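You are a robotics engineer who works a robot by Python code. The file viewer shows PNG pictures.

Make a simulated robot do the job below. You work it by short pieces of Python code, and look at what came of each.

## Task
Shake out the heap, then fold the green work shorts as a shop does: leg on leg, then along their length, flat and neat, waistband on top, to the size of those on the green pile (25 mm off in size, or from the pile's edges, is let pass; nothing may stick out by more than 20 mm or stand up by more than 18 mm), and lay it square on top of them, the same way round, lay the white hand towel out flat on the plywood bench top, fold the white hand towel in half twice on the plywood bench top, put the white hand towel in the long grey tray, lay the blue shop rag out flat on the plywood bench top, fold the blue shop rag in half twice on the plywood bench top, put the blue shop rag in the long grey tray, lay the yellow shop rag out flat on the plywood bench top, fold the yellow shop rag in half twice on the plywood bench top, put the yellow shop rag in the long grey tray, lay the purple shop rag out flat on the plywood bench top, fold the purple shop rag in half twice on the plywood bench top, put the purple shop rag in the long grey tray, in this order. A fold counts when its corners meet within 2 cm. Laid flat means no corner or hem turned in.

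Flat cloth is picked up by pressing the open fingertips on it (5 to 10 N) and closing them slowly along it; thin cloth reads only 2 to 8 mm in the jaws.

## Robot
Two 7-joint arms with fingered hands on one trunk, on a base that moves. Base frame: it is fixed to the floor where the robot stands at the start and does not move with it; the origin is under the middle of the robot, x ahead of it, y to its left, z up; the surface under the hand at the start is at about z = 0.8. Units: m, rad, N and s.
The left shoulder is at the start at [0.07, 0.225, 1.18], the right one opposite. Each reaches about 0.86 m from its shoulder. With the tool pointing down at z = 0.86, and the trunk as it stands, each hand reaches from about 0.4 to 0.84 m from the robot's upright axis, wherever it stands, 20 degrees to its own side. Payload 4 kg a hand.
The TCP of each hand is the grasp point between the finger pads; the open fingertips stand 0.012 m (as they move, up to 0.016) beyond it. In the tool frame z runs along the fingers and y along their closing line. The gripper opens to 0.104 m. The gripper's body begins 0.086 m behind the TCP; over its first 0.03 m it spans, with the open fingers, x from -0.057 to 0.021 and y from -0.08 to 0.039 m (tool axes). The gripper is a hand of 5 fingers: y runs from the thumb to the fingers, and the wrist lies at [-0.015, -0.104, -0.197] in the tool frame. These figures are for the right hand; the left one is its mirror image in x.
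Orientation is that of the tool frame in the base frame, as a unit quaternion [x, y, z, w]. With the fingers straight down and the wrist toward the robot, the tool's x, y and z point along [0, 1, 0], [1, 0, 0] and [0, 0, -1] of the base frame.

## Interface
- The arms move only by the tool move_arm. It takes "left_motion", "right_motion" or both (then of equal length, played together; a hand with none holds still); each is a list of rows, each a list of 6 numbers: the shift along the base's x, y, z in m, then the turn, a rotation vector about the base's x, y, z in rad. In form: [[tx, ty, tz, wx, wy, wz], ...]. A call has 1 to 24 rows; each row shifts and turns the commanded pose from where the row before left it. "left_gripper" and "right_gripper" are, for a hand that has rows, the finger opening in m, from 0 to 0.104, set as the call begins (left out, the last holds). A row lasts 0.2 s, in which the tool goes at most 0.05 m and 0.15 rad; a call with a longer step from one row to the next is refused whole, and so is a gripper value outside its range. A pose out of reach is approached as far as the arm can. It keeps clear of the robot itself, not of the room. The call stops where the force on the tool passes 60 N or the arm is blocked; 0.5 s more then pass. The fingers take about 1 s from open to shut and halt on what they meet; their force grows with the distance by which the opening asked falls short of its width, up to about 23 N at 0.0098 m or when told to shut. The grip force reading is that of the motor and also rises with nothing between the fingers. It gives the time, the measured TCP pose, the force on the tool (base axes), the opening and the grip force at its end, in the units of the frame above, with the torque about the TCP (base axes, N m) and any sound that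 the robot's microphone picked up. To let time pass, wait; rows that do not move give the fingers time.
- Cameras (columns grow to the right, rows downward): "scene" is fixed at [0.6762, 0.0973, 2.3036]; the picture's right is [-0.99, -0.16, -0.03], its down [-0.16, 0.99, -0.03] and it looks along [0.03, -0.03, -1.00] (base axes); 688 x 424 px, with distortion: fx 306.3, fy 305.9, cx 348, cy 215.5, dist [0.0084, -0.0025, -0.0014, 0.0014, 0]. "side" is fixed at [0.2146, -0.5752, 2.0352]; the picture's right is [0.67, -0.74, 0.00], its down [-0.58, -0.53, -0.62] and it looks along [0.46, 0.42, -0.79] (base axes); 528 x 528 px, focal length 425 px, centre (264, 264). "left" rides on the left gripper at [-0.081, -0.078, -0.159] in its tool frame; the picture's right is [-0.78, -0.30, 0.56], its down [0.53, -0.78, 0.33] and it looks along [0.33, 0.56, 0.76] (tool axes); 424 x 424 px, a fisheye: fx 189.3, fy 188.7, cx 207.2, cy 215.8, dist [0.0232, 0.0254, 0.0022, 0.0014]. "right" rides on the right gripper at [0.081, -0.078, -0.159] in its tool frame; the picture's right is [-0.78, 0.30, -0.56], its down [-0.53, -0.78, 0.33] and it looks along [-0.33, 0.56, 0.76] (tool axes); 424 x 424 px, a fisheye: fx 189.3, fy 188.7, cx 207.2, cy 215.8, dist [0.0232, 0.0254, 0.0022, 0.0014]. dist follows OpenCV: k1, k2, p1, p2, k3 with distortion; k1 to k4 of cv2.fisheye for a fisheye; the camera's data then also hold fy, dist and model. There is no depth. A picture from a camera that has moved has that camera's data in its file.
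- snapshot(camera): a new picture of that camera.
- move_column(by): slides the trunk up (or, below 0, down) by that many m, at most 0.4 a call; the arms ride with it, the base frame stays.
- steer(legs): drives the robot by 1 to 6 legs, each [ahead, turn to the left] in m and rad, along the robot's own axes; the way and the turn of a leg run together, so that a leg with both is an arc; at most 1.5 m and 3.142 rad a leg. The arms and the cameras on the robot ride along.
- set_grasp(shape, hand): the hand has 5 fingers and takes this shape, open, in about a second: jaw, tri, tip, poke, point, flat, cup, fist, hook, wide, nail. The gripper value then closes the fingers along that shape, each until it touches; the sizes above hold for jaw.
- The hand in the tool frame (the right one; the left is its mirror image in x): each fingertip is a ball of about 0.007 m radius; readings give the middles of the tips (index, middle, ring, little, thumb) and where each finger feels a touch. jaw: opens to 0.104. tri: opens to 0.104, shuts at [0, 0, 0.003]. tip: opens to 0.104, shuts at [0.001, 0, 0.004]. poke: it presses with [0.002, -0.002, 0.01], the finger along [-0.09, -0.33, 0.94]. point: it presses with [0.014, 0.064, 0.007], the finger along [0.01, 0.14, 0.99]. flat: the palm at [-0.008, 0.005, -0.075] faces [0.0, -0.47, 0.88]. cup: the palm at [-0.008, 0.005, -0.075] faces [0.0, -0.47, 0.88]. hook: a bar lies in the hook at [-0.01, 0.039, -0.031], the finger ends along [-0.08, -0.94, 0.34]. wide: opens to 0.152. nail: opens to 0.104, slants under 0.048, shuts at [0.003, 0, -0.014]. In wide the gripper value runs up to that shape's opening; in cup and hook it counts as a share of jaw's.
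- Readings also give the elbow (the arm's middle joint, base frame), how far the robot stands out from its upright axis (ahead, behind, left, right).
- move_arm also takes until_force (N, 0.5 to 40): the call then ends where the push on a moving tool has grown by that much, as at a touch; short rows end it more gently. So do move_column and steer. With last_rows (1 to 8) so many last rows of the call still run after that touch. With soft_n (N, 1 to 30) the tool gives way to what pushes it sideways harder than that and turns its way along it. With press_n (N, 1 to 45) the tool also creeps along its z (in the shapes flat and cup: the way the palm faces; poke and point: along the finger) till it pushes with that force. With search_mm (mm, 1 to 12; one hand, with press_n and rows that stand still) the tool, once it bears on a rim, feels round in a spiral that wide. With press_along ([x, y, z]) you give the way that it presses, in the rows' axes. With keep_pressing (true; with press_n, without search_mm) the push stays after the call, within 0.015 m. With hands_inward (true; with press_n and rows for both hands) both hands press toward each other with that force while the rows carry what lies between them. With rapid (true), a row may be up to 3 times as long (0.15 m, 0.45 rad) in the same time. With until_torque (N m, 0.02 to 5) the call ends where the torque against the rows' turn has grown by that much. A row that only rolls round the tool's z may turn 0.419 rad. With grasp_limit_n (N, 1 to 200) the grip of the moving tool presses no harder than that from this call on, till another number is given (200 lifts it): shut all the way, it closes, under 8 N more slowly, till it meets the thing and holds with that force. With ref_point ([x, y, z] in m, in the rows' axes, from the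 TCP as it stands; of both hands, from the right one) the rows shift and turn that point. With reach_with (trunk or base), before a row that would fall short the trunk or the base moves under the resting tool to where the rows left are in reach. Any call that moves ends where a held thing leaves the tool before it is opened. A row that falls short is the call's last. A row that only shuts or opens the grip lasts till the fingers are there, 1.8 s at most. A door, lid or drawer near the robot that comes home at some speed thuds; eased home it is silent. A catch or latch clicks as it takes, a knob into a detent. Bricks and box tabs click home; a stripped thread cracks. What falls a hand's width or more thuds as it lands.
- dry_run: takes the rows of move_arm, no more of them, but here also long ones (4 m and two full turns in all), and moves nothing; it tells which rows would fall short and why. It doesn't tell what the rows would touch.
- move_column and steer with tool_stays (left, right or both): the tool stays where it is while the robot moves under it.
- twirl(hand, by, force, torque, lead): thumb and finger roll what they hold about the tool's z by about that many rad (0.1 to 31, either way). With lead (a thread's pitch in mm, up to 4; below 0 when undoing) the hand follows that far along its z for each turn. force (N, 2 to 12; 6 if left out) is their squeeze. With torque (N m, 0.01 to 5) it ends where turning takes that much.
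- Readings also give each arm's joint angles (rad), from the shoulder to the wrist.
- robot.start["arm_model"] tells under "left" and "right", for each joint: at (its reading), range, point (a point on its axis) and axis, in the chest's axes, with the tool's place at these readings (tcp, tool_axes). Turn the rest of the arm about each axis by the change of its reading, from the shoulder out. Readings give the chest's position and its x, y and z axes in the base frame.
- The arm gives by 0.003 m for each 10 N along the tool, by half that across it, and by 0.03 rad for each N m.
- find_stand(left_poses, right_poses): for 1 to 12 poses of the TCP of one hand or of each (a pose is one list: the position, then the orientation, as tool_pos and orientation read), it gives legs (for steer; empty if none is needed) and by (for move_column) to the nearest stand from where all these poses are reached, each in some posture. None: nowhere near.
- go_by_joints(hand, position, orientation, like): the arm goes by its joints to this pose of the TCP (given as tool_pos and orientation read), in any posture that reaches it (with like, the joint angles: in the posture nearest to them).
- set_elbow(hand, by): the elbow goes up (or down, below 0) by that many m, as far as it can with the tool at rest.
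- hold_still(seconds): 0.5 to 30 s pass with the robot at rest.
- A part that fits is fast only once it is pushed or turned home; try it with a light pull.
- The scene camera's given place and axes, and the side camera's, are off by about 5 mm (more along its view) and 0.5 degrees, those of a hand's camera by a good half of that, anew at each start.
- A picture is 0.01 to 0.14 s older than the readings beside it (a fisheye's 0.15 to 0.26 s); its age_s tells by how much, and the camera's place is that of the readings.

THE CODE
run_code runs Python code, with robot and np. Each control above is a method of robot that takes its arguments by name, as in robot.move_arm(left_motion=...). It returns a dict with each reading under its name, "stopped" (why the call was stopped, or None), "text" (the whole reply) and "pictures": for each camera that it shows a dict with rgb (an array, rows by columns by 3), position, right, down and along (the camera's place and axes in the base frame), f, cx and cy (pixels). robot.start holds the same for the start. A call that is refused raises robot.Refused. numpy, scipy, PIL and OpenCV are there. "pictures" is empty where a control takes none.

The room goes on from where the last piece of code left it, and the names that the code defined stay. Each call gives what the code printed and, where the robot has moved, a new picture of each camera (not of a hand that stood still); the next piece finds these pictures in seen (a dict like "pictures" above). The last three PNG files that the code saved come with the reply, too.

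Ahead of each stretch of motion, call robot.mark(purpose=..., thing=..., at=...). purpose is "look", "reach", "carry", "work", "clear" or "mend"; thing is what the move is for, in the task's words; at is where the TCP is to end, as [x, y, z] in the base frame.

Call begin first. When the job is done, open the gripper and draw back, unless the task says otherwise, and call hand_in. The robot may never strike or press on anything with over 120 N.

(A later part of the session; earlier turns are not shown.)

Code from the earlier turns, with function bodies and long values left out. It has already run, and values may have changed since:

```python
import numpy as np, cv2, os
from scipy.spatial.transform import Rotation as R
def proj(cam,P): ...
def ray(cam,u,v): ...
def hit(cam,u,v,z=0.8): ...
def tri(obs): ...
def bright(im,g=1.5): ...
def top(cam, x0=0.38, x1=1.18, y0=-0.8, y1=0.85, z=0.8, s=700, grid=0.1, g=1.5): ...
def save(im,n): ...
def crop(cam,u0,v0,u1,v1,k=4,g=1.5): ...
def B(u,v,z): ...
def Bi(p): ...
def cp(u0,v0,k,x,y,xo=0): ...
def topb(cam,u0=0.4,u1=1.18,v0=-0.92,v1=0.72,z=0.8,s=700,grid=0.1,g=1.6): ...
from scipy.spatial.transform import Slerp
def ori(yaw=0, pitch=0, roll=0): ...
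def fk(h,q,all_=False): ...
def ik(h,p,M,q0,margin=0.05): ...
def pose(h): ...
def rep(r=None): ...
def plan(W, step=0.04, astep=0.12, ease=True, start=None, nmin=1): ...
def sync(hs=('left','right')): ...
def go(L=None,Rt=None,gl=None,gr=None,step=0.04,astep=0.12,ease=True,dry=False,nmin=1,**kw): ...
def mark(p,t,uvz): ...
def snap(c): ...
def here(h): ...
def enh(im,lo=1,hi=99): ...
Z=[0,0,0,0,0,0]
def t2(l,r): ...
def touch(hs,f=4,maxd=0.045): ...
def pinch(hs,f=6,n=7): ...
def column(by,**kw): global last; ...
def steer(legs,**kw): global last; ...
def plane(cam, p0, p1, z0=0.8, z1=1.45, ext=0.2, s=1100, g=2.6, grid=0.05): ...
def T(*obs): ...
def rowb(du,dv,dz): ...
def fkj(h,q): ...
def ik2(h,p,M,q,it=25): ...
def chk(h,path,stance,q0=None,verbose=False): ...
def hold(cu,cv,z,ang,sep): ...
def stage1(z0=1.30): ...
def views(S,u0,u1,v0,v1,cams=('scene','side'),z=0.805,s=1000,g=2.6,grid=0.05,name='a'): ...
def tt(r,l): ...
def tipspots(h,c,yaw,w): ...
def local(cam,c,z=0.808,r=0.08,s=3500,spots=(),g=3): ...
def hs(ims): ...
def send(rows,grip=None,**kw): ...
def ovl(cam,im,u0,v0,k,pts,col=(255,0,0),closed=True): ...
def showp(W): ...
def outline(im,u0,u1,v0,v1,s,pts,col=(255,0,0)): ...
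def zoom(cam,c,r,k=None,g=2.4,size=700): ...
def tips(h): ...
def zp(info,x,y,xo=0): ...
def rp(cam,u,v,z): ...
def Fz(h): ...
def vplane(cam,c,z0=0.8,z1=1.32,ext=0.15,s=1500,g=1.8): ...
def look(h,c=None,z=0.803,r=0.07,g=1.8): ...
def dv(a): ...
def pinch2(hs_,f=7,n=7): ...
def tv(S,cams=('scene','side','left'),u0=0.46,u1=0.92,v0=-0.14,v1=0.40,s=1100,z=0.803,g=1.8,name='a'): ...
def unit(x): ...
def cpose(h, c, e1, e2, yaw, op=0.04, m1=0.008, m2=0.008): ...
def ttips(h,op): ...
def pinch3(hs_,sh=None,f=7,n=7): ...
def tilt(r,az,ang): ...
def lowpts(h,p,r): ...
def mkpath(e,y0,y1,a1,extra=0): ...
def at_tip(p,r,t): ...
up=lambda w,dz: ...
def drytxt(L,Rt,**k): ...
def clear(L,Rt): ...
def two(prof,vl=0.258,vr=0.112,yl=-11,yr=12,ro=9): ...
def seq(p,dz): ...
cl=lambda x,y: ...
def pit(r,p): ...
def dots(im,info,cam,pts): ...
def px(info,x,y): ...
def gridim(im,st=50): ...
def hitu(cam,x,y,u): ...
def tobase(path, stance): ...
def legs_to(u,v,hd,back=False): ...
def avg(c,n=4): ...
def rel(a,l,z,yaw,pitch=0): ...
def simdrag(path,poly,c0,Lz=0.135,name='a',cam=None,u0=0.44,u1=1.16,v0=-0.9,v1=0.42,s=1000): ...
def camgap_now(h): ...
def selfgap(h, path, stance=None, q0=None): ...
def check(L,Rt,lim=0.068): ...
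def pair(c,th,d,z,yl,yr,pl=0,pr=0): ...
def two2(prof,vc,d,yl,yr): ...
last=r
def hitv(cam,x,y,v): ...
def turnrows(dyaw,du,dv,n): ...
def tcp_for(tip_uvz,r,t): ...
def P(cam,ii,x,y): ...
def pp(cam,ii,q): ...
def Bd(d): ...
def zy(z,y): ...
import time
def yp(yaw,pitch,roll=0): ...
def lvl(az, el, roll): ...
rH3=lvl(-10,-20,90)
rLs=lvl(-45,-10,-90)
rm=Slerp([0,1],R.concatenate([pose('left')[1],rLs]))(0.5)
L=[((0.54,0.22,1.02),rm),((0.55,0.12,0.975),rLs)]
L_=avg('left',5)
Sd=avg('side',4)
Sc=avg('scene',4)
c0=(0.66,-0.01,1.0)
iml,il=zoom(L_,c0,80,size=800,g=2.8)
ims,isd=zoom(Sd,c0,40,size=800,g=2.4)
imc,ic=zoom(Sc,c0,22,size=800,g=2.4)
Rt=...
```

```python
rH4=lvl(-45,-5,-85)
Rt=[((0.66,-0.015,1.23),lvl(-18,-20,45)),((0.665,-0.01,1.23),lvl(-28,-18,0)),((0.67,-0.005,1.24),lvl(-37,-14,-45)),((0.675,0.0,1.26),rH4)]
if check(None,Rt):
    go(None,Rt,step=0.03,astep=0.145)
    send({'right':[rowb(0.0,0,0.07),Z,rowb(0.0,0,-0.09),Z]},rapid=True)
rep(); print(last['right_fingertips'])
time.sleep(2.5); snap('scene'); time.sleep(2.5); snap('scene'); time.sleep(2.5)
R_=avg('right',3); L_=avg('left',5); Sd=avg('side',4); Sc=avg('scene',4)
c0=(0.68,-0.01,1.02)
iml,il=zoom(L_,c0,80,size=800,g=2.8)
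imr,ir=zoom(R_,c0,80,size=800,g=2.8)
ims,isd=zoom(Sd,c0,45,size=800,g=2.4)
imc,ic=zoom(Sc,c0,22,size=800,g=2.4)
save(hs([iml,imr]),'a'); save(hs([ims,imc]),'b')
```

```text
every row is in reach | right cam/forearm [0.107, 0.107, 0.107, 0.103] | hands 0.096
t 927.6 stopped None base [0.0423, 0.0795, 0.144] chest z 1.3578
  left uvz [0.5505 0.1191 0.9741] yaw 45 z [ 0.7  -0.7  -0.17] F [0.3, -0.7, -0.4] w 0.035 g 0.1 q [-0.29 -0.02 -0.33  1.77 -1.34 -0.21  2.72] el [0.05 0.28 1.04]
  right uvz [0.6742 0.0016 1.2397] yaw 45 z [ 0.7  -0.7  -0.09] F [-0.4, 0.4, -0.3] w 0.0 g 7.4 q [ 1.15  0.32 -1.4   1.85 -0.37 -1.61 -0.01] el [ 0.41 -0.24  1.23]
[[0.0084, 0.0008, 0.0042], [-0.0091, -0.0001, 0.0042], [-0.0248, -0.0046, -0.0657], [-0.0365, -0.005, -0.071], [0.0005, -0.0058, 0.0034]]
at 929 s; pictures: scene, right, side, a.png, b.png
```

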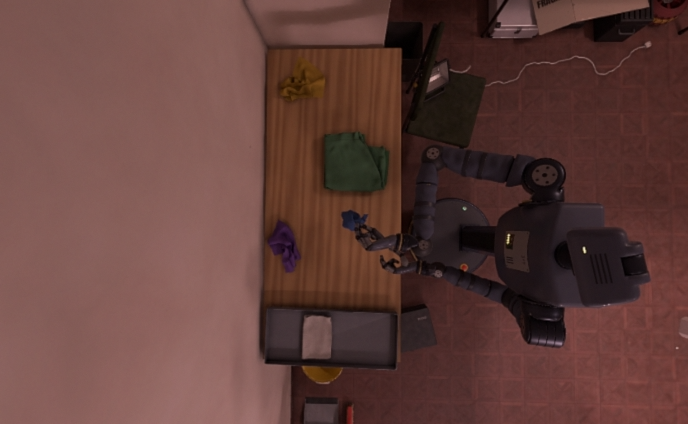

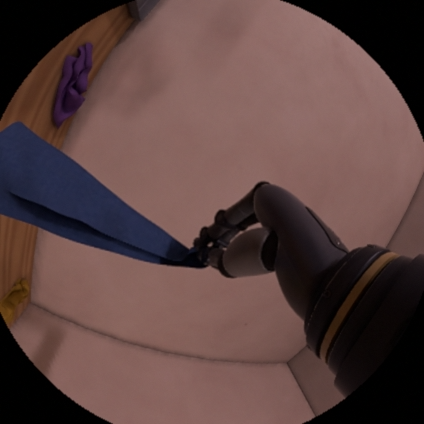

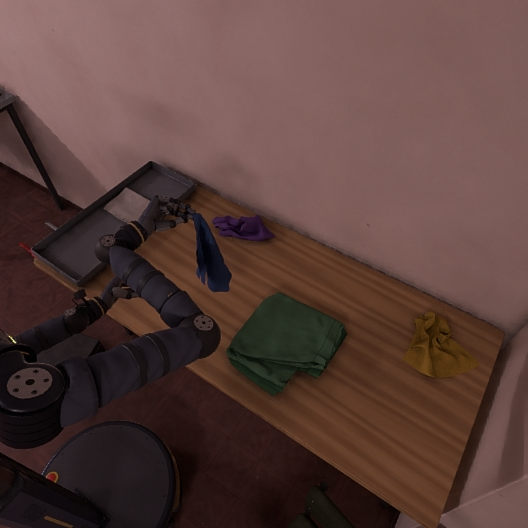

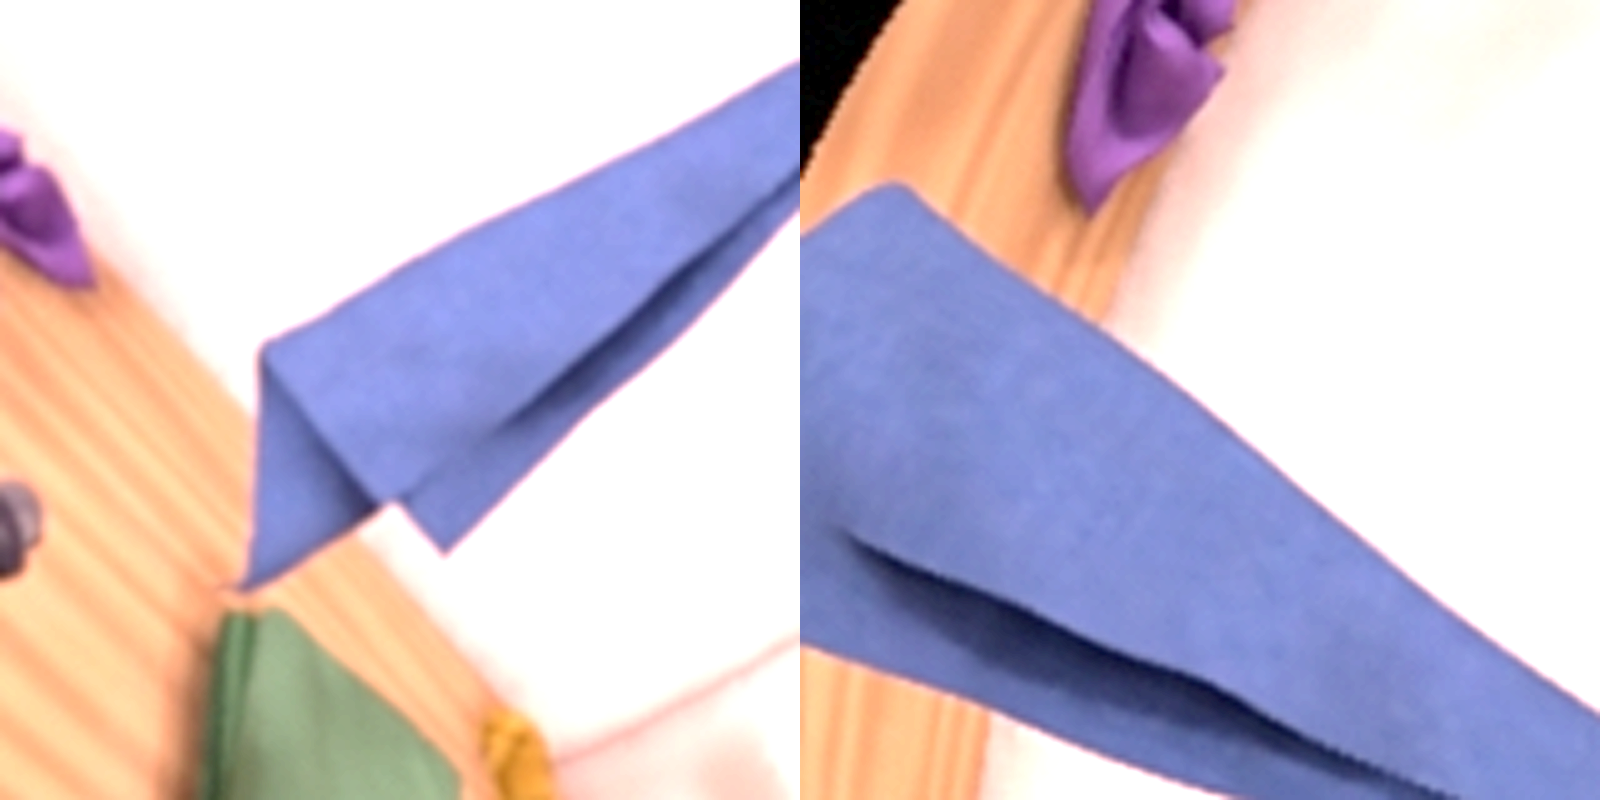

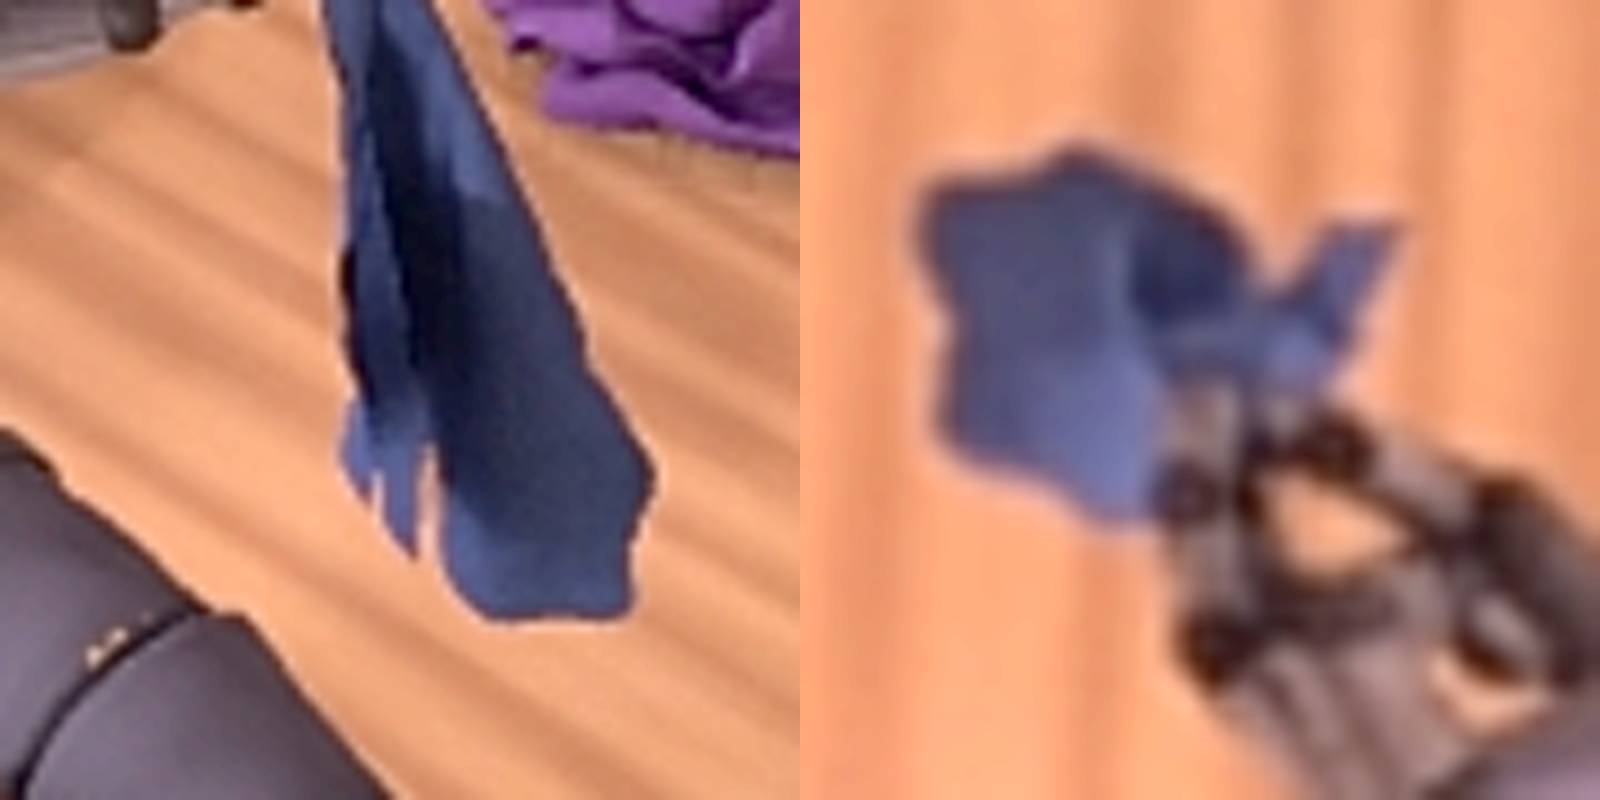

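```python
c2,e=T(P(L_,il,445,555),P(Sc,ic,610,220),P(Sd,isd,415,557)); print('c2',c2,e)
print('c4',T(P(L_,il,392,500),P(Sd,isd,368,500)))
gL0=(c2[0]+0.012,c2[1]+0.012,c2[2]+0.016)
rLg=lvl(42,-5,90)
for chest in (1.357,1.25):
  for ro in (180,150):
    Rt=[((0.675,0.0,1.22),rH4),((0.70,-0.02,1.17),lvl(-10,-20,-120)),((0.76,-0.02,1.08),lvl(25,-30,-ro)),((0.66,-0.02,0.94),lvl(25,-38,-ro)),((0.54,-0.02,0.83),lvl(25,-42,-ro))]
    L=[(gL0,rLg),((0.68,0.13,1.04),lvl(20,-20,125)),((0.76,0.20,1.08),lvl(-10,-30,ro)),((0.66,0.20,0.94),lvl(-10,-38,ro)),((0.54,0.20,0.83),lvl(-10,-42,ro))]
    print(chest,ro)
    chk('right',Rt,(0.054,0.072,0,chest),verbose=True)
    chk('left',[((0.56,0.06,0.99),lvl(0,-10,0))]+L,(0.054,0.072,0,chest),verbose=True)
```

```text
c2 [ 0.6362 -0.048   1.0098] [0.0049 0.0061 0.0017]
c4 (array([ 0.6474, -0.0178,  1.0056]), array([0.0021, 0.0021]))
1.357 180
    right [0.68 0.   1.22] e0.000/0.000 x0.42 m0.40 [ 1.1   0.33 -1.41  1.85 -0.41 -1.6   0.01] el [ 0.41 -0.24  1.22] wr [0.46 0.06 1.24]
    right [ 0.7  -0.02  1.17] e0.000/0.000 x0.41 m0.65 [ 1.39  0.7  -1.53  1.87  0.66 -0.84 -0.8 ] el [ 0.38 -0.35  1.31] wr [ 0.53 -0.07  1.3 ]
    right [ 0.76 -0.02  1.08] e0.000/0.000 x0.54 m0.36 [ 1.55  0.42 -1.83  1.27  1.44 -0.95 -2.64] el [ 0.43 -0.27  1.35] wr [ 0.65 -0.06  1.27]
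    right [ 0.66 -0.02  0.94] e0.000/0.000 x0.51 m0.60 [ 1.35  0.45 -1.91  1.44  1.21 -0.91 -2.41] el [ 0.42 -0.28  1.28] wr [ 0.57 -0.04  1.14]
    right [ 0.54 -0.02  0.83] e0.000/0.000 x0.48 m0.61 [ 1.09  0.47 -1.95  1.58  0.87 -0.91 -2.13] el [ 0.39 -0.29  1.21] wr [ 0.46 -0.04  1.04]
    left [0.56 0.06 0.99] e0.000/0.000 x0.54 m0.46 [ 0.08  0.06 -0.92  1.28 -2.18 -1.15  2.19] el [0.16 0.3  1.03] wr [0.35 0.08 0.92]
    left [ 0.65 -0.04  1.03] e0.000/0.000 x0.58 m0.04 [ 0.41 -0.36 -0.93  1.02 -1.37 -1.05  0.04] el [0.26 0.17 1.08] wr [ 0.43 -0.09  1.06]
    left [0.68 0.13 1.04] e0.000/0.000 x0.45 m0.67 [ 0.55  0.27 -0.81  1.73  0.1  -1.11 -1.25] el [0.3  0.37 1.09] wr [0.5  0.15 1.18]
    left [0.76 0.2  1.08] e0.000/0.000 x0.53 m0.50 [ 1.17  0.42 -1.18  1.31  0.92 -1.35 -2.51] el [0.41 0.41 1.24] wr [0.64 0.21 1.27]
    left [0.66 0.2  0.94] e0.000/0.000 x0.50 m0.68 [ 0.99  0.5  -1.37  1.47  0.88 -1.25 -2.32] el [0.38 0.44 1.2 ] wr [0.57 0.2  1.14]
    left [0.54 0.2  0.83] e0.000/0.000 x0.47 m0.87 [ 0.79  0.56 -1.53  1.6   0.7  -1.14 -2.1 ] el [0.33 0.46 1.15] wr [0.46 0.2  1.04]
1.357 150
    right [0.68 0.   1.22] e0.000/0.000 x0.42 m0.40 [ 1.1   0.33 -1.41  1.85 -0.41 -1.6   0.01] el [ 0.41 -0.24  1.22] wr [0.46 0.06 1.24]
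    right [ 0.7  -0.02  1.17] e0.000/0.000 x0.41 m0.65 [ 1.39  0.7  -1.53  1.87  0.66 -0.84 -0.8 ] el [ 0.38 -0.35  1.31] wr [ 0.53 -0.07  1.3 ]
    right [ 0.76 -0.02  1.08] e0.000/0.000 x0.55 m0.39 [ 1.45  0.49 -1.67  1.19  1.75 -0.88 -2.61] el [ 0.42 -0.29  1.32] wr [ 0.67 -0.11  1.26]
    right [ 0.66 -0.02  0.94] e0.000/0.000 x0.52 m0.60 [ 1.24  0.55 -1.74  1.38  1.53 -0.77 -2.4 ] el [ 0.4  -0.31  1.26] wr [ 0.59 -0.1   1.14]
    right [ 0.54 -0.02  0.83] e0.000/0.000 x0.49 m0.74 [ 1.01  0.59 -1.83  1.54  1.16 -0.64 -2.1 ] el [ 0.36 -0.32  1.2 ] wr [ 0.48 -0.09  1.03]
    left [0.56 0.06 0.99] e0.000/0.000 x0.54 m0.46 [ 0.08  0.06 -0.92  1.28 -2.18 -1.15  2.19] el [0.16 0.3  1.03] wr [0.35 0.08 0.92]
    left [ 0.65 -0.04  1.03] e0.000/0.000 x0.58 m0.04 [ 0.41 -0.36 -0.93  1.02 -1.37 -1.05  0.04] el [0.26 0.17 1.08] wr [ 0.43 -0.09  1.06]
    left [0.68 0.13 1.04] e0.000/0.000 x0.45 m0.67 [ 0.55  0.27 -0.81  1.73  0.1  -1.11 -1.25] el [0.3  0.37 1.09] wr [0.5  0.15 1.18]
    left [0.76 0.2  1.08] e0.000/0.000 x0.53 m0.68 [ 1.04  0.46 -0.95  1.31  1.1  -1.21 -2.32] el [0.39 0.43 1.21] wr [0.65 0.26 1.26]
    left [0.66 0.2  0.94] e0.000/0.000 x0.50 m0.81 [ 0.81  0.56 -1.08  1.47  1.03 -1.09 -2.19] el [0.34 0.46 1.16] wr [0.57 0.26 1.14]
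    left [0.54 0.2  0.83] e0.000/0.000 x0.47 m0.90 [ 0.56  0.64 -1.21  1.61  0.85 -0.92 -2.03] el [0.28 0.48 1.13] wr [0.47 0.25 1.03]
1.25 180
    right [0.68 0.   1.22] e0.000/0.000 x0.40 m0.33 [ 1.26  0.3  -1.26  1.91 -0.23 -1.67 -0.17] el [ 0.43 -0.23  1.16] wr [0.46 0.06 1.24]
    right [ 0.7  -0.02  1.17] e0.000/0.000 x0.41 m0.64 [ 1.42  0.67 -1.23  1.87  0.9  -1.08 -1.02] el [ 0.39 -0.34  1.22] wr [ 0.53 -0.07  1.3 ]
    right [ 0.76 -0.02  1.08] e0.000/0.000 x0.53 m0.31 [ 1.59  0.45 -1.54  1.31  1.4  -1.25 -2.69] el [ 0.43 -0.28  1.26] wr [ 0.65 -0.06  1.27]
    right [ 0.66 -0.02  0.94] e0.000/0.000 x0.47 m0.57 [ 1.42  0.54 -1.69  1.61  1.26 -1.18 -2.44] el [ 0.41 -0.31  1.2 ] wr [ 0.57 -0.04  1.14]
    right [ 0.54 -0.02  0.83] e0.000/0.000 x0.42 m0.66 [ 1.22  0.59 -1.82  1.85  0.97 -1.13 -2.14] el [ 0.39 -0.32  1.15] wr [ 0.46 -0.04  1.04]
    left [0.56 0.06 0.99] e0.000/0.000 x0.46 m0.45 [-0.02  0.04 -0.8   1.69 -2.13 -0.86  1.91] el [0.13 0.3  0.92] wr [0.35 0.08 0.92]
    left [ 0.65 -0.04  1.03] e0.000/0.000 x0.53 m0.05 [ 0.48 -0.35 -0.94  1.32 -1.16 -1.16 -0.31] el [0.27 0.17 0.99] wr [ 0.43 -0.09  1.06]
    left [0.68 0.13 1.04] e0.000/0.000 x0.41 m0.60 [ 0.67  0.2  -0.68  1.86  0.19 -1.4  -1.36] el [0.34 0.35 1.  ] wr [0.5  0.15 1.18]
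    left [0.76 0.2  1.08] e0.000/0.000 x0.53 m0.43 [ 1.29  0.4  -1.04  1.35  0.97 -1.58 -2.54] el [0.43 0.41 1.17] wr [0.64 0.21 1.27]
    left [0.66 0.2  0.94] e0.000/0.000 x0.47 m0.54 [ 1.11  0.55 -1.26  1.64  0.99 -1.47 -2.3 ] el [0.39 0.45 1.13] wr [0.57 0.2  1.14]
    left [0.54 0.2  0.83] e0.000/0.000 x0.41 m0.63 [ 0.93  0.65 -1.46  1.88  0.83 -1.36 -2.06] el [0.34 0.48 1.09] wr [0.46 0.2  1.04]
1.25 150
    right [0.68 0.   1.22] e0.000/0.000 x0.40 m0.33 [ 1.26  0.3  -1.26  1.91 -0.23 -1.67 -0.17] el [ 0.43 -0.23  1.16] wr [0.46 0.06 1.24]
    right [ 0.7  -0.02  1.17] e0.000/0.000 x0.41 m0.64 [ 1.42  0.67 -1.23  1.87  0.9  -1.08 -1.02] el [ 0.39 -0.34  1.22] wr [ 0.53 -0.07  1.3 ]
    right [ 0.76 -0.02  1.08] e0.000/0.000 x0.54 m0.48 [ 1.47  0.5  -1.34  1.24  1.61 -1.19 -2.52] el [ 0.42 -0.29  1.22] wr [ 0.67 -0.11  1.26]
    right [ 0.66 -0.02  0.94] e0.000/0.000 x0.48 m0.69 [ 1.26  0.63 -1.46  1.56  1.46 -1.07 -2.31] el [ 0.39 -0.33  1.17] wr [ 0.59 -0.1   1.14]
    right [ 0.54 -0.02  0.83] e0.000/0.000 x0.42 m0.69 [ 1.05  0.72 -1.6   1.82  1.17 -0.93 -2.05] el [ 0.35 -0.36  1.12] wr [ 0.48 -0.09  1.03]
    left [0.56 0.06 0.99] e0.000/0.000 x0.46 m0.45 [-0.02  0.04 -0.8   1.69 -2.13 -0.86  1.91] el [0.13 0.3  0.92] wr [0.35 0.08 0.92]
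    left [ 0.65 -0.04  1.03] e0.000/0.000 x0.53 m0.05 [ 0.48 -0.35 -0.94  1.32 -1.16 -1.16 -0.31] el [0.27 0.17 0.99] wr [ 0.43 -0.09  1.06]
    left [0.68 0.13 1.04] e0.000/0.000 x0.41 m0.60 [ 0.67  0.2  -0.68  1.86  0.19 -1.4  -1.36] el [0.34 0.35 1.  ] wr [0.5  0.15 1.18]
    left [0.76 0.2  1.08] e0.000/0.000 x0.52 m0.51 [ 1.13  0.4  -0.74  1.35  1.05 -1.5  -2.31] el [0.41 0.41 1.13] wr [0.65 0.26 1.26]
    left [0.66 0.2  0.94] e0.000/0.000 x0.46 m0.63 [ 0.86  0.56 -0.89  1.65  1.05 -1.38 -2.14] el [0.35 0.46 1.07] wr [0.57 0.26 1.14]
    left [0.54 0.2  0.83] e0.000/0.000 x0.41 m0.62 [ 0.59  0.71 -1.02  1.89  0.9  -1.21 -1.97] el [0.28 0.5  1.04] wr [0.47 0.25 1.03]
at 929 s; pictures: none, as the robot has not moved
```

```python
for ro,az in ((180,25),(180,0),(150,0),(135,0),(180,-15)):
    Rt=[((0.675,0.06,1.24),rH4),((0.675,0.06,1.24),rH4),((0.72,0.02,1.19),lvl(-15,-20,-120)),((0.78,-0.03,1.08),lvl(az,-30,-ro)),((0.68,-0.03,0.94),lvl(az,-38,-ro)),((0.56,-0.03,0.83),lvl(az,-42,-ro))]
    L=[((0.56,0.04,1.0),lvl(10,-10,20)),((0.648,0.024,1.026),rLg),((0.70,0.13,1.04),lvl(20,-20,125)),((0.78,0.19,1.08),lvl(-az/2,-30,ro)),((0.68,0.19,0.94),lvl(-az/2,-38,ro)),((0.56,0.19,0.83),lvl(-az/2,-42,ro))]
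    print(ro,az,check(L,Rt))
```

```text
every row is in reach | left cam/forearm [0.106, 0.107, 0.091, 0.087, 0.1, 0.098] | right cam/forearm [0.107, 0.107, 0.1, 0.099, 0.106, 0.104] | hands 0.018
180 25 True
every row is in reach | left cam/forearm [0.106, 0.107, 0.091, 0.082, 0.091, 0.089] | right cam/forearm [0.107, 0.107, 0.1, 0.092, 0.094, 0.092] | hands 0.018
180 0 True
every row is in reach | left cam/forearm [0.106, 0.107, 0.091, 0.087, 0.091, 0.093] | right cam/forearm [0.107, 0.107, 0.1, 0.098, 0.1, 0.101] | hands 0.020
150 0 True
every row is in reach | left cam/forearm [0.106, 0.107, 0.091, 0.09, 0.093, 0.097] | right cam/forearm [0.107, 0.107, 0.1, 0.101, 0.103, 0.105] | hands 0.020
135 0 True
every row is in reach | left cam/forearm [0.106, 0.107, 0.091, 0.078, 0.084, 0.082] | right cam/forearm [0.107, 0.107, 0.1, 0.083, 0.083, 0.084] | hands 0.019
180 -15 True
at 929 s; pictures: scene, side
```

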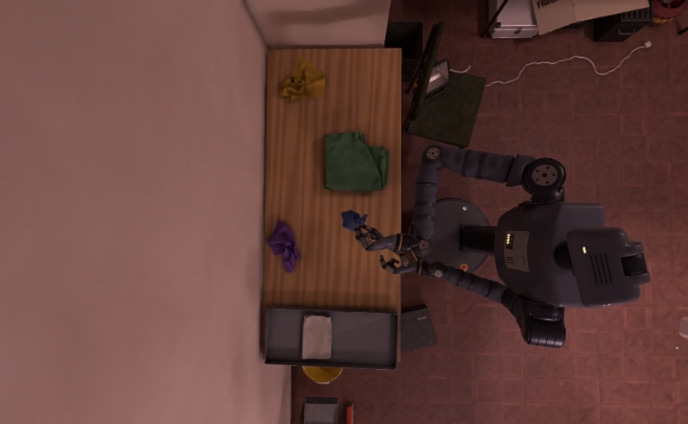

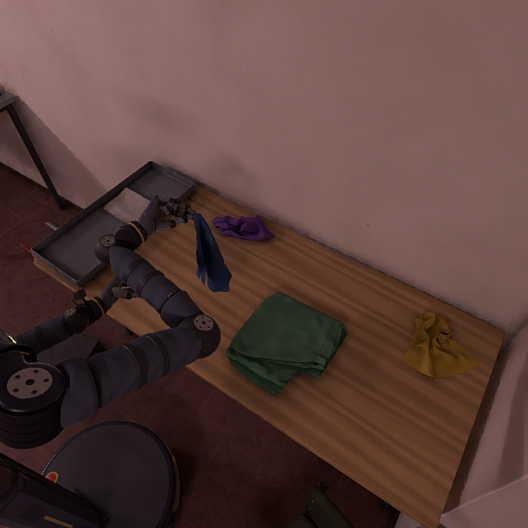

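```python
ro,az=180,25
Rt=[((0.675,0.06,1.24),rH4),((0.675,0.06,1.24),rH4),((0.72,0.02,1.19),lvl(-15,-20,-120)),((0.78,-0.03,1.08),lvl(az,-30,-ro))]
L=[((0.56,0.04,1.0),lvl(10,-10,20)),((0.648,0.024,1.026),rLg),((0.70,0.13,1.04),lvl(20,-20,125)),((0.78,0.19,1.08),lvl(-az/2,-30,ro))]
for k in range(1,5): check(L[:k],Rt[:k])
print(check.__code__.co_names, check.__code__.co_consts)
```

```text
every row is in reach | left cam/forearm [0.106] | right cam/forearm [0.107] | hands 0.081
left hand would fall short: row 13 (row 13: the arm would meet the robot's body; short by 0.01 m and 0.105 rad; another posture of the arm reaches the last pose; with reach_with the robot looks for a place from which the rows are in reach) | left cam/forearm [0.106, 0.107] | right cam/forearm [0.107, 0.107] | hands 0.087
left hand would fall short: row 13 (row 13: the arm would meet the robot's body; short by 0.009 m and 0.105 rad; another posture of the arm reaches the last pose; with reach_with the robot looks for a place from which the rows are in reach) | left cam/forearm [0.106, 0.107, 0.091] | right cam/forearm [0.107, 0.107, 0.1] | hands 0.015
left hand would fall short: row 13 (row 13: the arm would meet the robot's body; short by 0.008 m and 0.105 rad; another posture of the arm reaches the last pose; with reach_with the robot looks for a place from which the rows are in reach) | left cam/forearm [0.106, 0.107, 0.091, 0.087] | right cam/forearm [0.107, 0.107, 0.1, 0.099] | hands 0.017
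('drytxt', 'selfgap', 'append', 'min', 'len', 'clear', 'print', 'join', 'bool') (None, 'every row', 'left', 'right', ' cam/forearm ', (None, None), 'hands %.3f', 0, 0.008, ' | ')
at 929 s; pictures: scene, side
```

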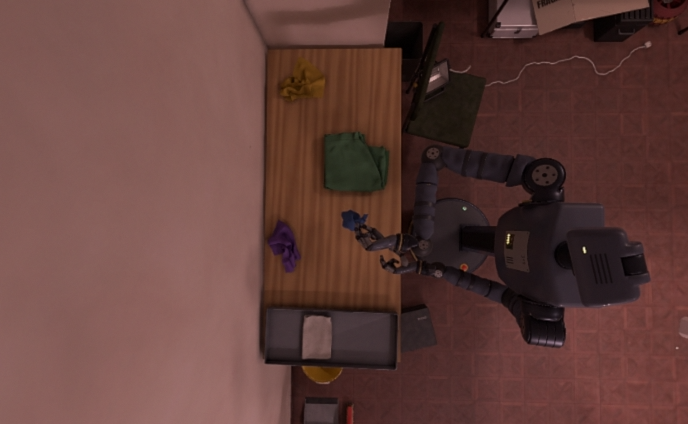

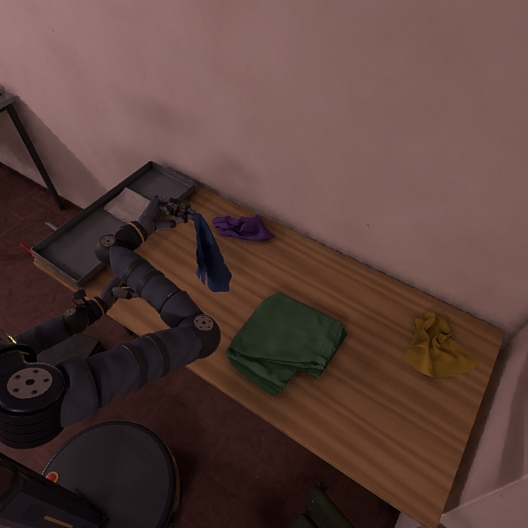

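```python
Rt=[((0.685,0.04,1.24),rH4),((0.695,0.08,1.24),rH4),((0.70,0.10,1.24),rH4)]
rLg=lvl(38,-5,88)
zl=np.array([np.cos(np.radians(38)),np.sin(np.radians(38)),-0.09])
g1=np.array([0.661+0.012,0.052+0.012,1.026])
L=[((0.55,0.11,0.995),lvl(-8,-10,-5)),((0.585,0.05,1.02),lvl(25,-6,60)),(tuple(g1-0.06*zl),rLg)]
chk('right',Rt,(0.054,0.072,0,1.357),verbose=True); chk('left',L+[(tuple(g1),rLg)],(0.054,0.072,0,1.357),verbose=True)
print(check(L+[(tuple(g1),rLg)],Rt+Rt[-1:]))
```

```text
right [0.68 0.04 1.24] e0.000/0.000 x0.44 m0.39 [ 1.15  0.2  -1.4   1.74 -0.39 -1.62 -0.02] el [ 0.42 -0.2   1.23] wr [0.47 0.1  1.26]
    right [0.7  0.08 1.24] e0.000/0.000 x0.47 m0.41 [ 1.15  0.08 -1.39  1.6  -0.4  -1.6  -0.02] el [ 0.43 -0.16  1.23] wr [0.48 0.14 1.26]
    right [0.7  0.1  1.24] e0.000/0.000 x0.49 m0.42 [ 1.15  0.02 -1.38  1.52 -0.42 -1.58 -0.02] el [ 0.43 -0.14  1.23] wr [0.49 0.16 1.26]
    left [0.55 0.11 1.  ] e0.000/0.000 x0.51 m0.64 [ 0.04  0.26 -0.91  1.45 -2.15 -1.08  2.36] el [0.15 0.36 1.03] wr [0.34 0.15 0.93]
    left [0.58 0.05 1.02] e0.000/0.000 x0.49 m0.38 [ 0.02 -0.03 -0.79  1.52 -1.94 -0.7   0.79] el [0.14 0.27 1.03] wr [0.36 0.05 1.  ]
    left [0.63 0.03 1.03] e0.000/0.000 x0.51 m0.09 [ 0.08 -0.31 -0.65  1.41 -1.57 -0.7  -0.13] el [0.17 0.18 1.05] wr [ 0.41 -0.01  1.06]
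    left [0.67 0.06 1.03] e0.000/0.000 x0.52 m0.21 [ 0.23 -0.19 -0.66  1.36 -1.4  -0.71 -0.11] el [0.21 0.22 1.05] wr [0.45 0.03 1.05]
left hand would fall short: row 13 (row 13: the arm would meet the robot's body; short by 0.015 m and 0.175 rad; another posture of the arm reaches the last pose; with reach_with the robot looks for a place from which the rows are in reach) | left cam/forearm [0.107, 0.107, 0.107, 0.107] | right cam/forearm [0.107, 0.107, 0.107, 0.107] | hands 0.079
False
at 929 s; pictures: scene, side
```

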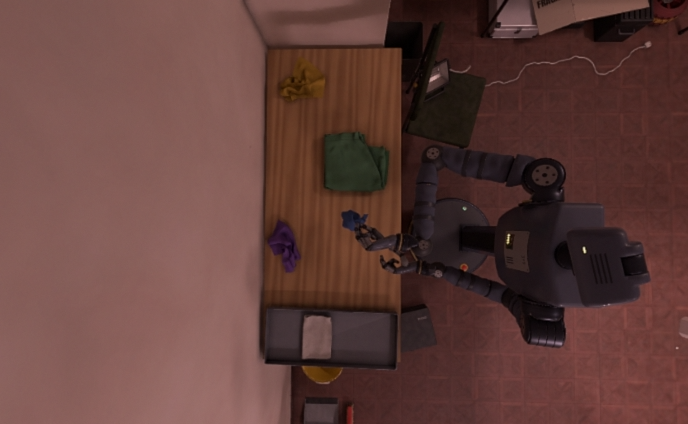

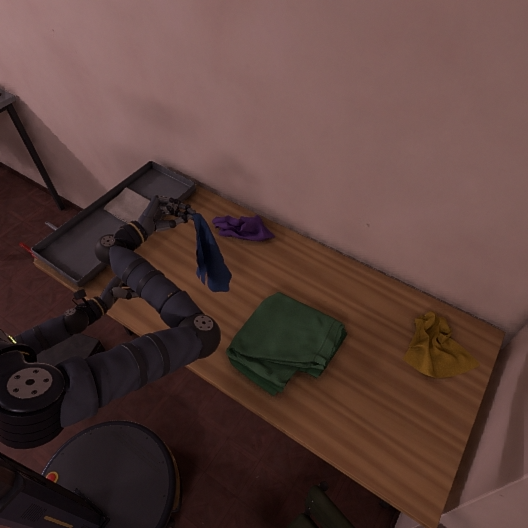

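```python
Rt=[((0.68,0.01,1.24),rH4),((0.69,0.03,1.24),rH4),((0.71,0.08,1.24),rH4),((0.72,0.12,1.24),rH4),((0.72,0.12,1.24),rH4)]
g1=np.array([0.681+0.012,0.072+0.012,1.026])
for w1,w2 in (((0.58,0.20,0.99),(0.62,0.20,1.02)),((0.58,0.16,0.99),(0.60,0.12,1.02)),((0.60,0.25,1.0),(0.62,0.25,1.03))):
    L=[(w1,lvl(-20,-15,-10)),(w2,lvl(5,-15,70)),((0.62,0.08,1.03),lvl(28,-8,85)),(tuple(g1-0.06*zl),rLg),(tuple(g1),rLg)]
    print(check(L,Rt))
```

```text
left hand would fall short: row 13, 14, 15, 16 (row 13: the arm would meet the robot's body; short by 0.012 m and 0.035 rad; another posture of the arm reaches the last pose; with reach_with the robot looks for a place from which the rows are in reach) | left cam/forearm [0.106, 0.106, 0.107, 0.107, 0.107] | right cam/forearm [0.107, 0.107, 0.107, 0.107, 0.107] | hands 0.040
False
left hand would fall short: row 13, 14, 15, 16 (row 13: the arm would meet the robot's body; short by 0.01 m and 0.105 rad; another posture of the arm reaches the last pose; with reach_with the robot looks for a place from which the rows are in reach) | left cam/forearm [0.106, 0.106, 0.107, 0.107, 0.107] | right cam/forearm [0.107, 0.107, 0.107, 0.107, 0.107] | hands 0.040
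False
left hand would fall short: row 15, 16, 17 (row 15: the arm would meet the robot's body; short by 0.07 m and 0.157 rad; another posture of the arm reaches the last pose; with reach_with the robot looks for a place from which the rows are in reach) | left cam/forearm [0.106, 0.107, 0.107, 0.107, 0.107] | right cam/forearm [0.107, 0.107, 0.107, 0.107, 0.107] | hands 0.037
False
at 929 s; pictures: scene, side
```

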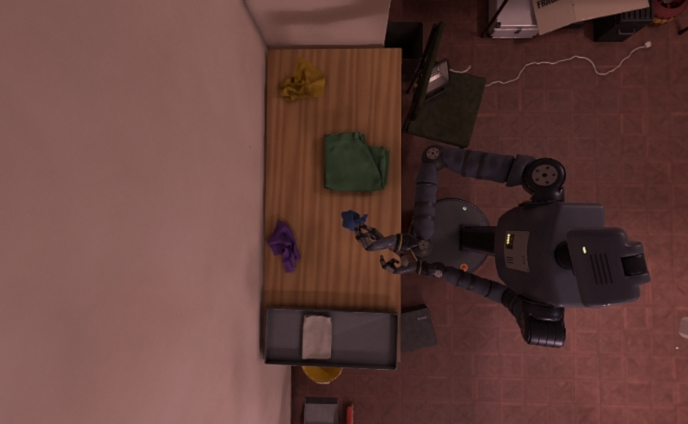

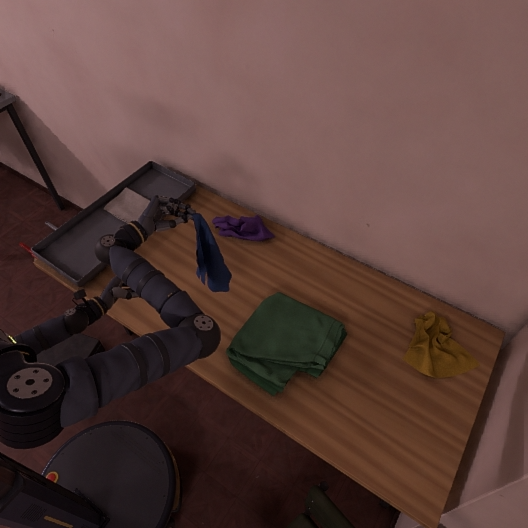

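```python
L1=[((0.575,0.17,0.99),lvl(-20,-15,-10))]
if check(L1,None):
    go(L1,None,step=0.03,astep=0.145)
    last=robot.set_elbow(hand='left',by=0.13); sync(); rep()
Rt=[((0.68,0.01,1.24),rH4),((0.69,0.04,1.24),rH4),((0.70,0.08,1.24),rH4),((0.70,0.08,1.24),rH4)]
g1=np.array([0.661+0.012,0.032+0.012,1.026])
L=[((0.585,0.12,1.01),lvl(5,-15,55)),((0.60,0.04,1.025),lvl(28,-8,85)),(tuple(g1-0.06*zl),rLg),(tuple(g1),rLg)]
print(check(L,Rt))
```

```text
every row is in reach | left cam/forearm [0.106] | hands 0.124
t 934.0 stopped None base [0.0423, 0.0795, 0.144] chest z 1.3572
  left uvz [0.5753 0.169  0.9895] yaw 15 z [ 0.91 -0.33 -0.26] F [0.2, 0.2, 0.9] w 0.035 g 0.1 q [ 0.93  0.52 -2.18  1.53 -1.22 -1.68  2.59] el [0.35 0.44 1.17]
  right uvz [6.7610e-01 3.0000e-04 1.2409e+00] yaw 45 z [ 0.71 -0.7  -0.09] F [0.4, 0.4, -0.2] w 0.0 g 8.4 q [ 1.14  0.32 -1.4   1.85 -0.37 -1.61 -0.01] el [ 0.41 -0.24  1.23]
every row is in reach | left cam/forearm [0.107, 0.107, 0.107, 0.107] | right cam/forearm [0.107, 0.107, 0.107, 0.107] | hands 0.048
True
at 934 s; pictures: scene, left, side
```

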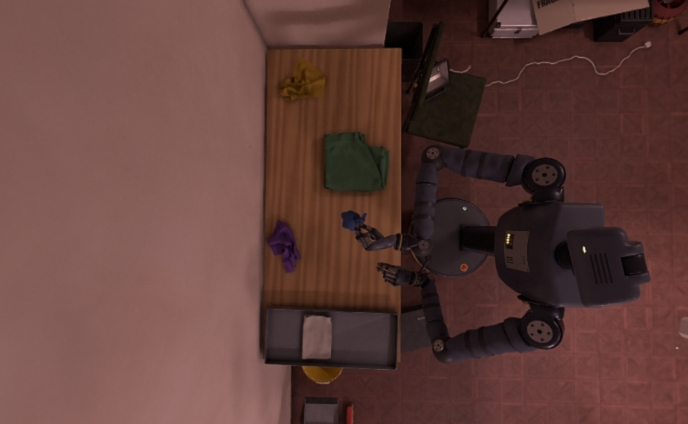

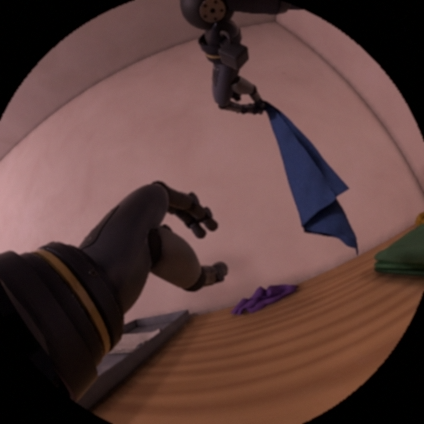

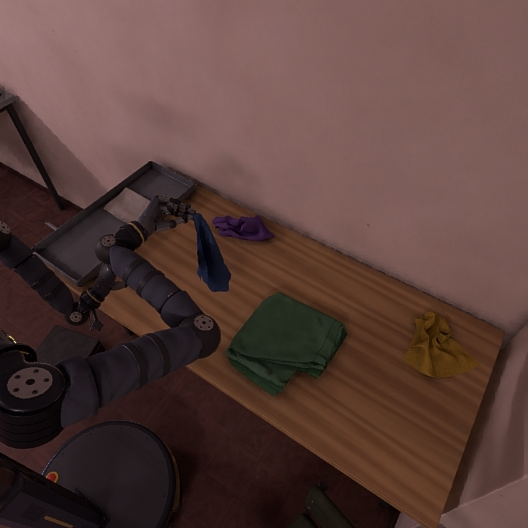

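```python
mark('mend','blue shop rag',tuple(g1))
go(L[:3],Rt[:3],gl=0.034,step=0.02,astep=0.12)
rep()
time.sleep(2.5); snap('scene'); time.sleep(2.5); snap('scene'); time.sleep(2.5)
R_=avg('right',3); L_=avg('left',5); Sd=avg('side',4); Sc=avg('scene',4)
c0=(0.665,0.035,1.02)
iml,il=zoom(L_,c0,50,size=800,g=2.8)
ims,isd=zoom(Sd,c0,25,size=800,g=2.4)
imc,ic=zoom(Sc,c0,20,size=800,g=2.4)
save(iml,'a'); save(hs([ims,imc]),'b'); print(tips('left')[[0,1,4]])
```

```text
t 938.1 stopped None base [0.0423, 0.0795, 0.144] chest z 1.3583
  left uvz [0.6246 0.0073 1.0317] yaw -52 z [ 0.78  0.62 -0.09] F [-0.4, 0.7, 0.3] w 0.0345 g 0.0 q [ 1.   -0.06 -1.88  1.34 -0.46 -1.6   0.43] el [0.39 0.26 1.18]
  right uvz [0.6976 0.0794 1.2396] yaw 44 z [ 0.7  -0.71 -0.09] F [0.1, 0.7, 0.3] w 0.0 g 8.0 q [ 1.17  0.07 -1.4   1.57 -0.39 -1.58 -0.  ] el [ 0.43 -0.16  1.23]
[[ 0.64210348 -0.00949245  1.0235136 ]
 [ 0.64318653 -0.00849759  1.0399528 ]
 [ 0.61148029  0.0288104   1.03055717]]
at 943 s; pictures: scene, right, left, side, a.png, b.png
```

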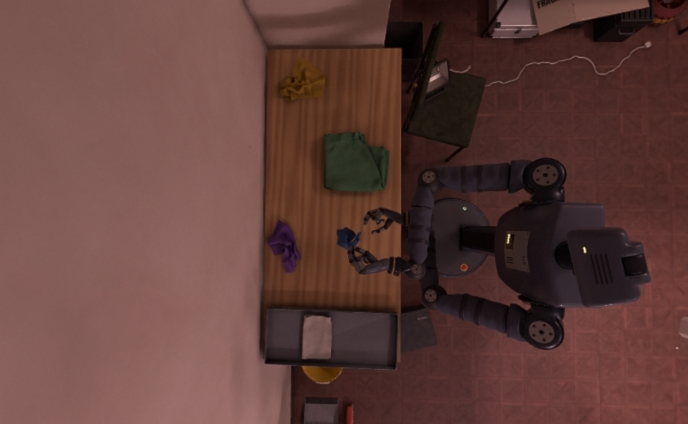

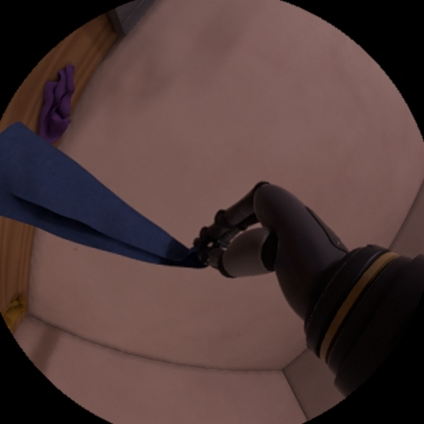

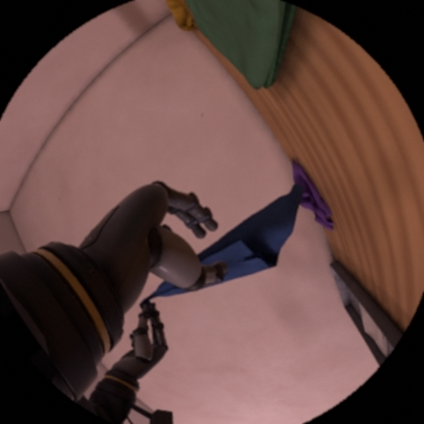

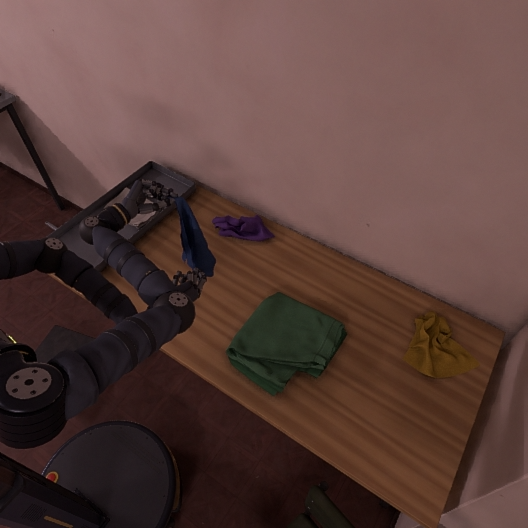

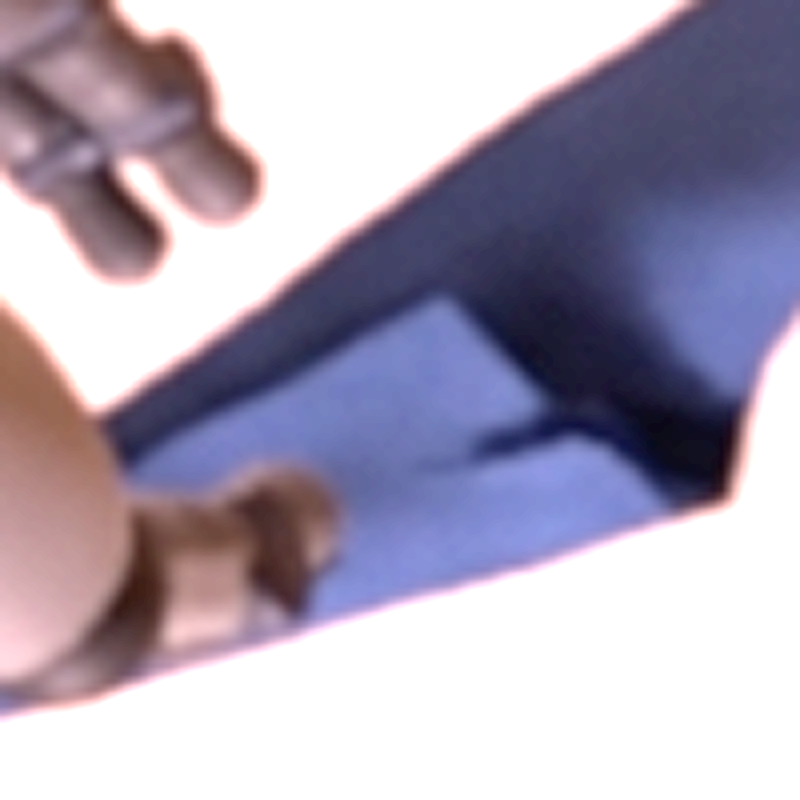

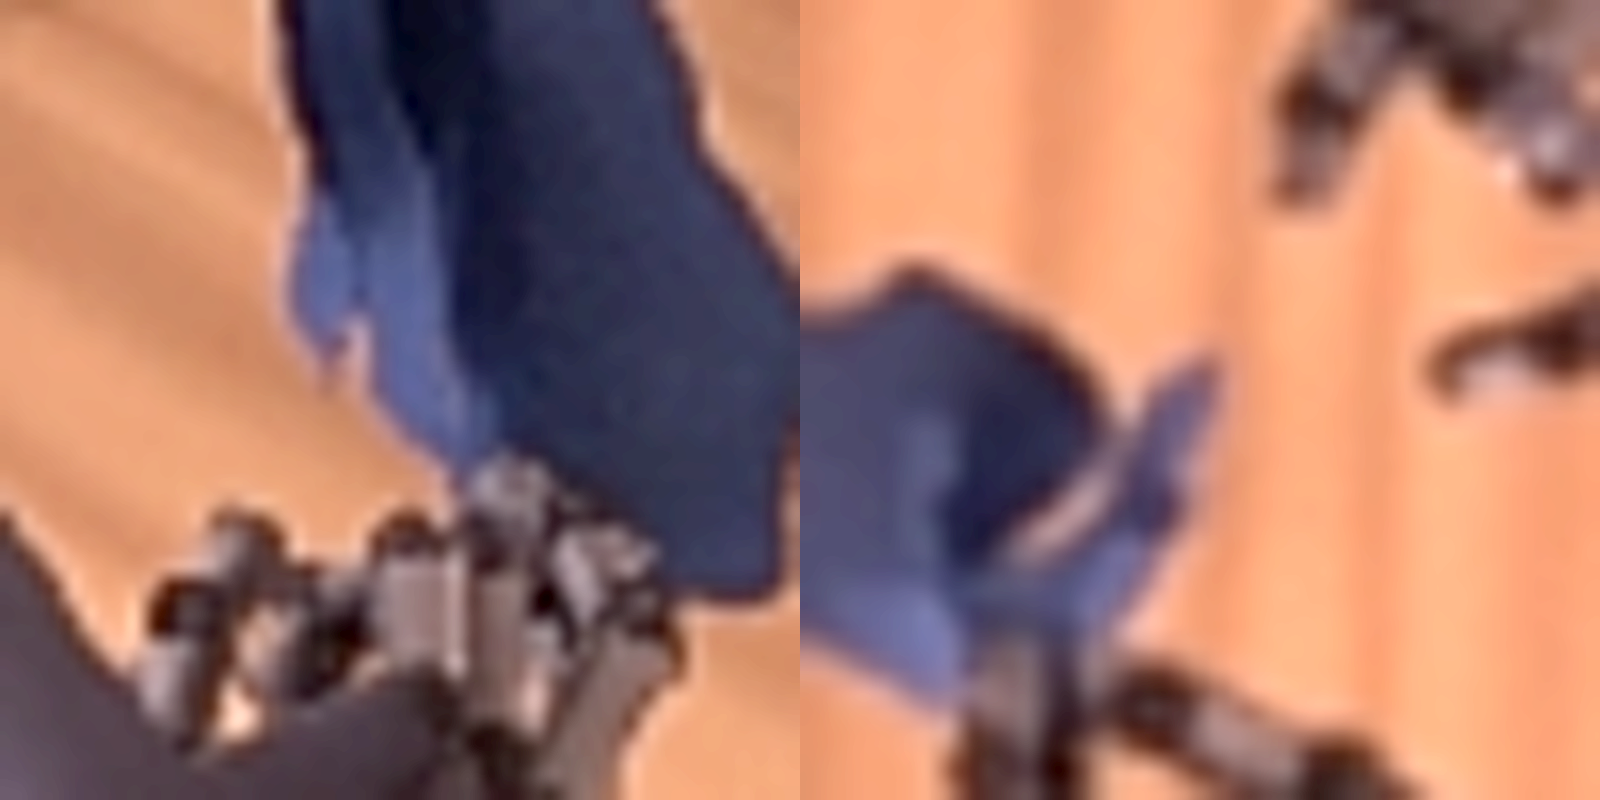

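```python
c2=hitu(L_,*px(il,442,293),0.660); print(c2, T(P(L_,il,442,293),P(Sc,ic,425,350)))
print('hem',hitu(L_,*px(il,280,385),0.661),'bottom',hitu(L_,*px(il,550,410),0.672))
fd=np.array([0.47,0.88,0])
g1=np.array([0.660,0.025,c2[2]])+0.013*fd+np.array([0,0,0.017]); print(g1)
rLg=lvl(44,-8,88)
zl=np.array([np.cos(np.radians(50)),np.sin(np.radians(50)),-0.1])
L=[(tuple(g1-0.028*zl),rLg),(tuple(g1),rLg)]
if check(L,None): go(L,None,gl=0.028,step=0.012)
L_=avg('left',4); Sc=avg('scene',4)
iml,il=zoom(L_,tuple(g1),40,size=800,g=2.8)
imc,ic=zoom(Sc,tuple(g1),16,size=800,g=2.4)
save(hs([iml,imc]),'a'); print(tips('left')[[0,1,4]])
```

```text
[0.66       0.02023587 1.00545508] (array([0.663 , 0.0209, 1.0061]), array([0.0001, 0.0001]))
hem [0.661      0.02191372 1.03451624] bottom [0.672      0.04864188 1.00225474]
[0.66611    0.03644    1.02245508]
every row is in reach | left cam/forearm [0.107, 0.107] | hands 0.139
[[0.68272856 0.02111199 1.01446871]
 [0.68405811 0.0237026  1.03152717]
 [0.65328106 0.05223822 1.02311639]]
at 945 s; pictures: scene, left, side, a.png
```

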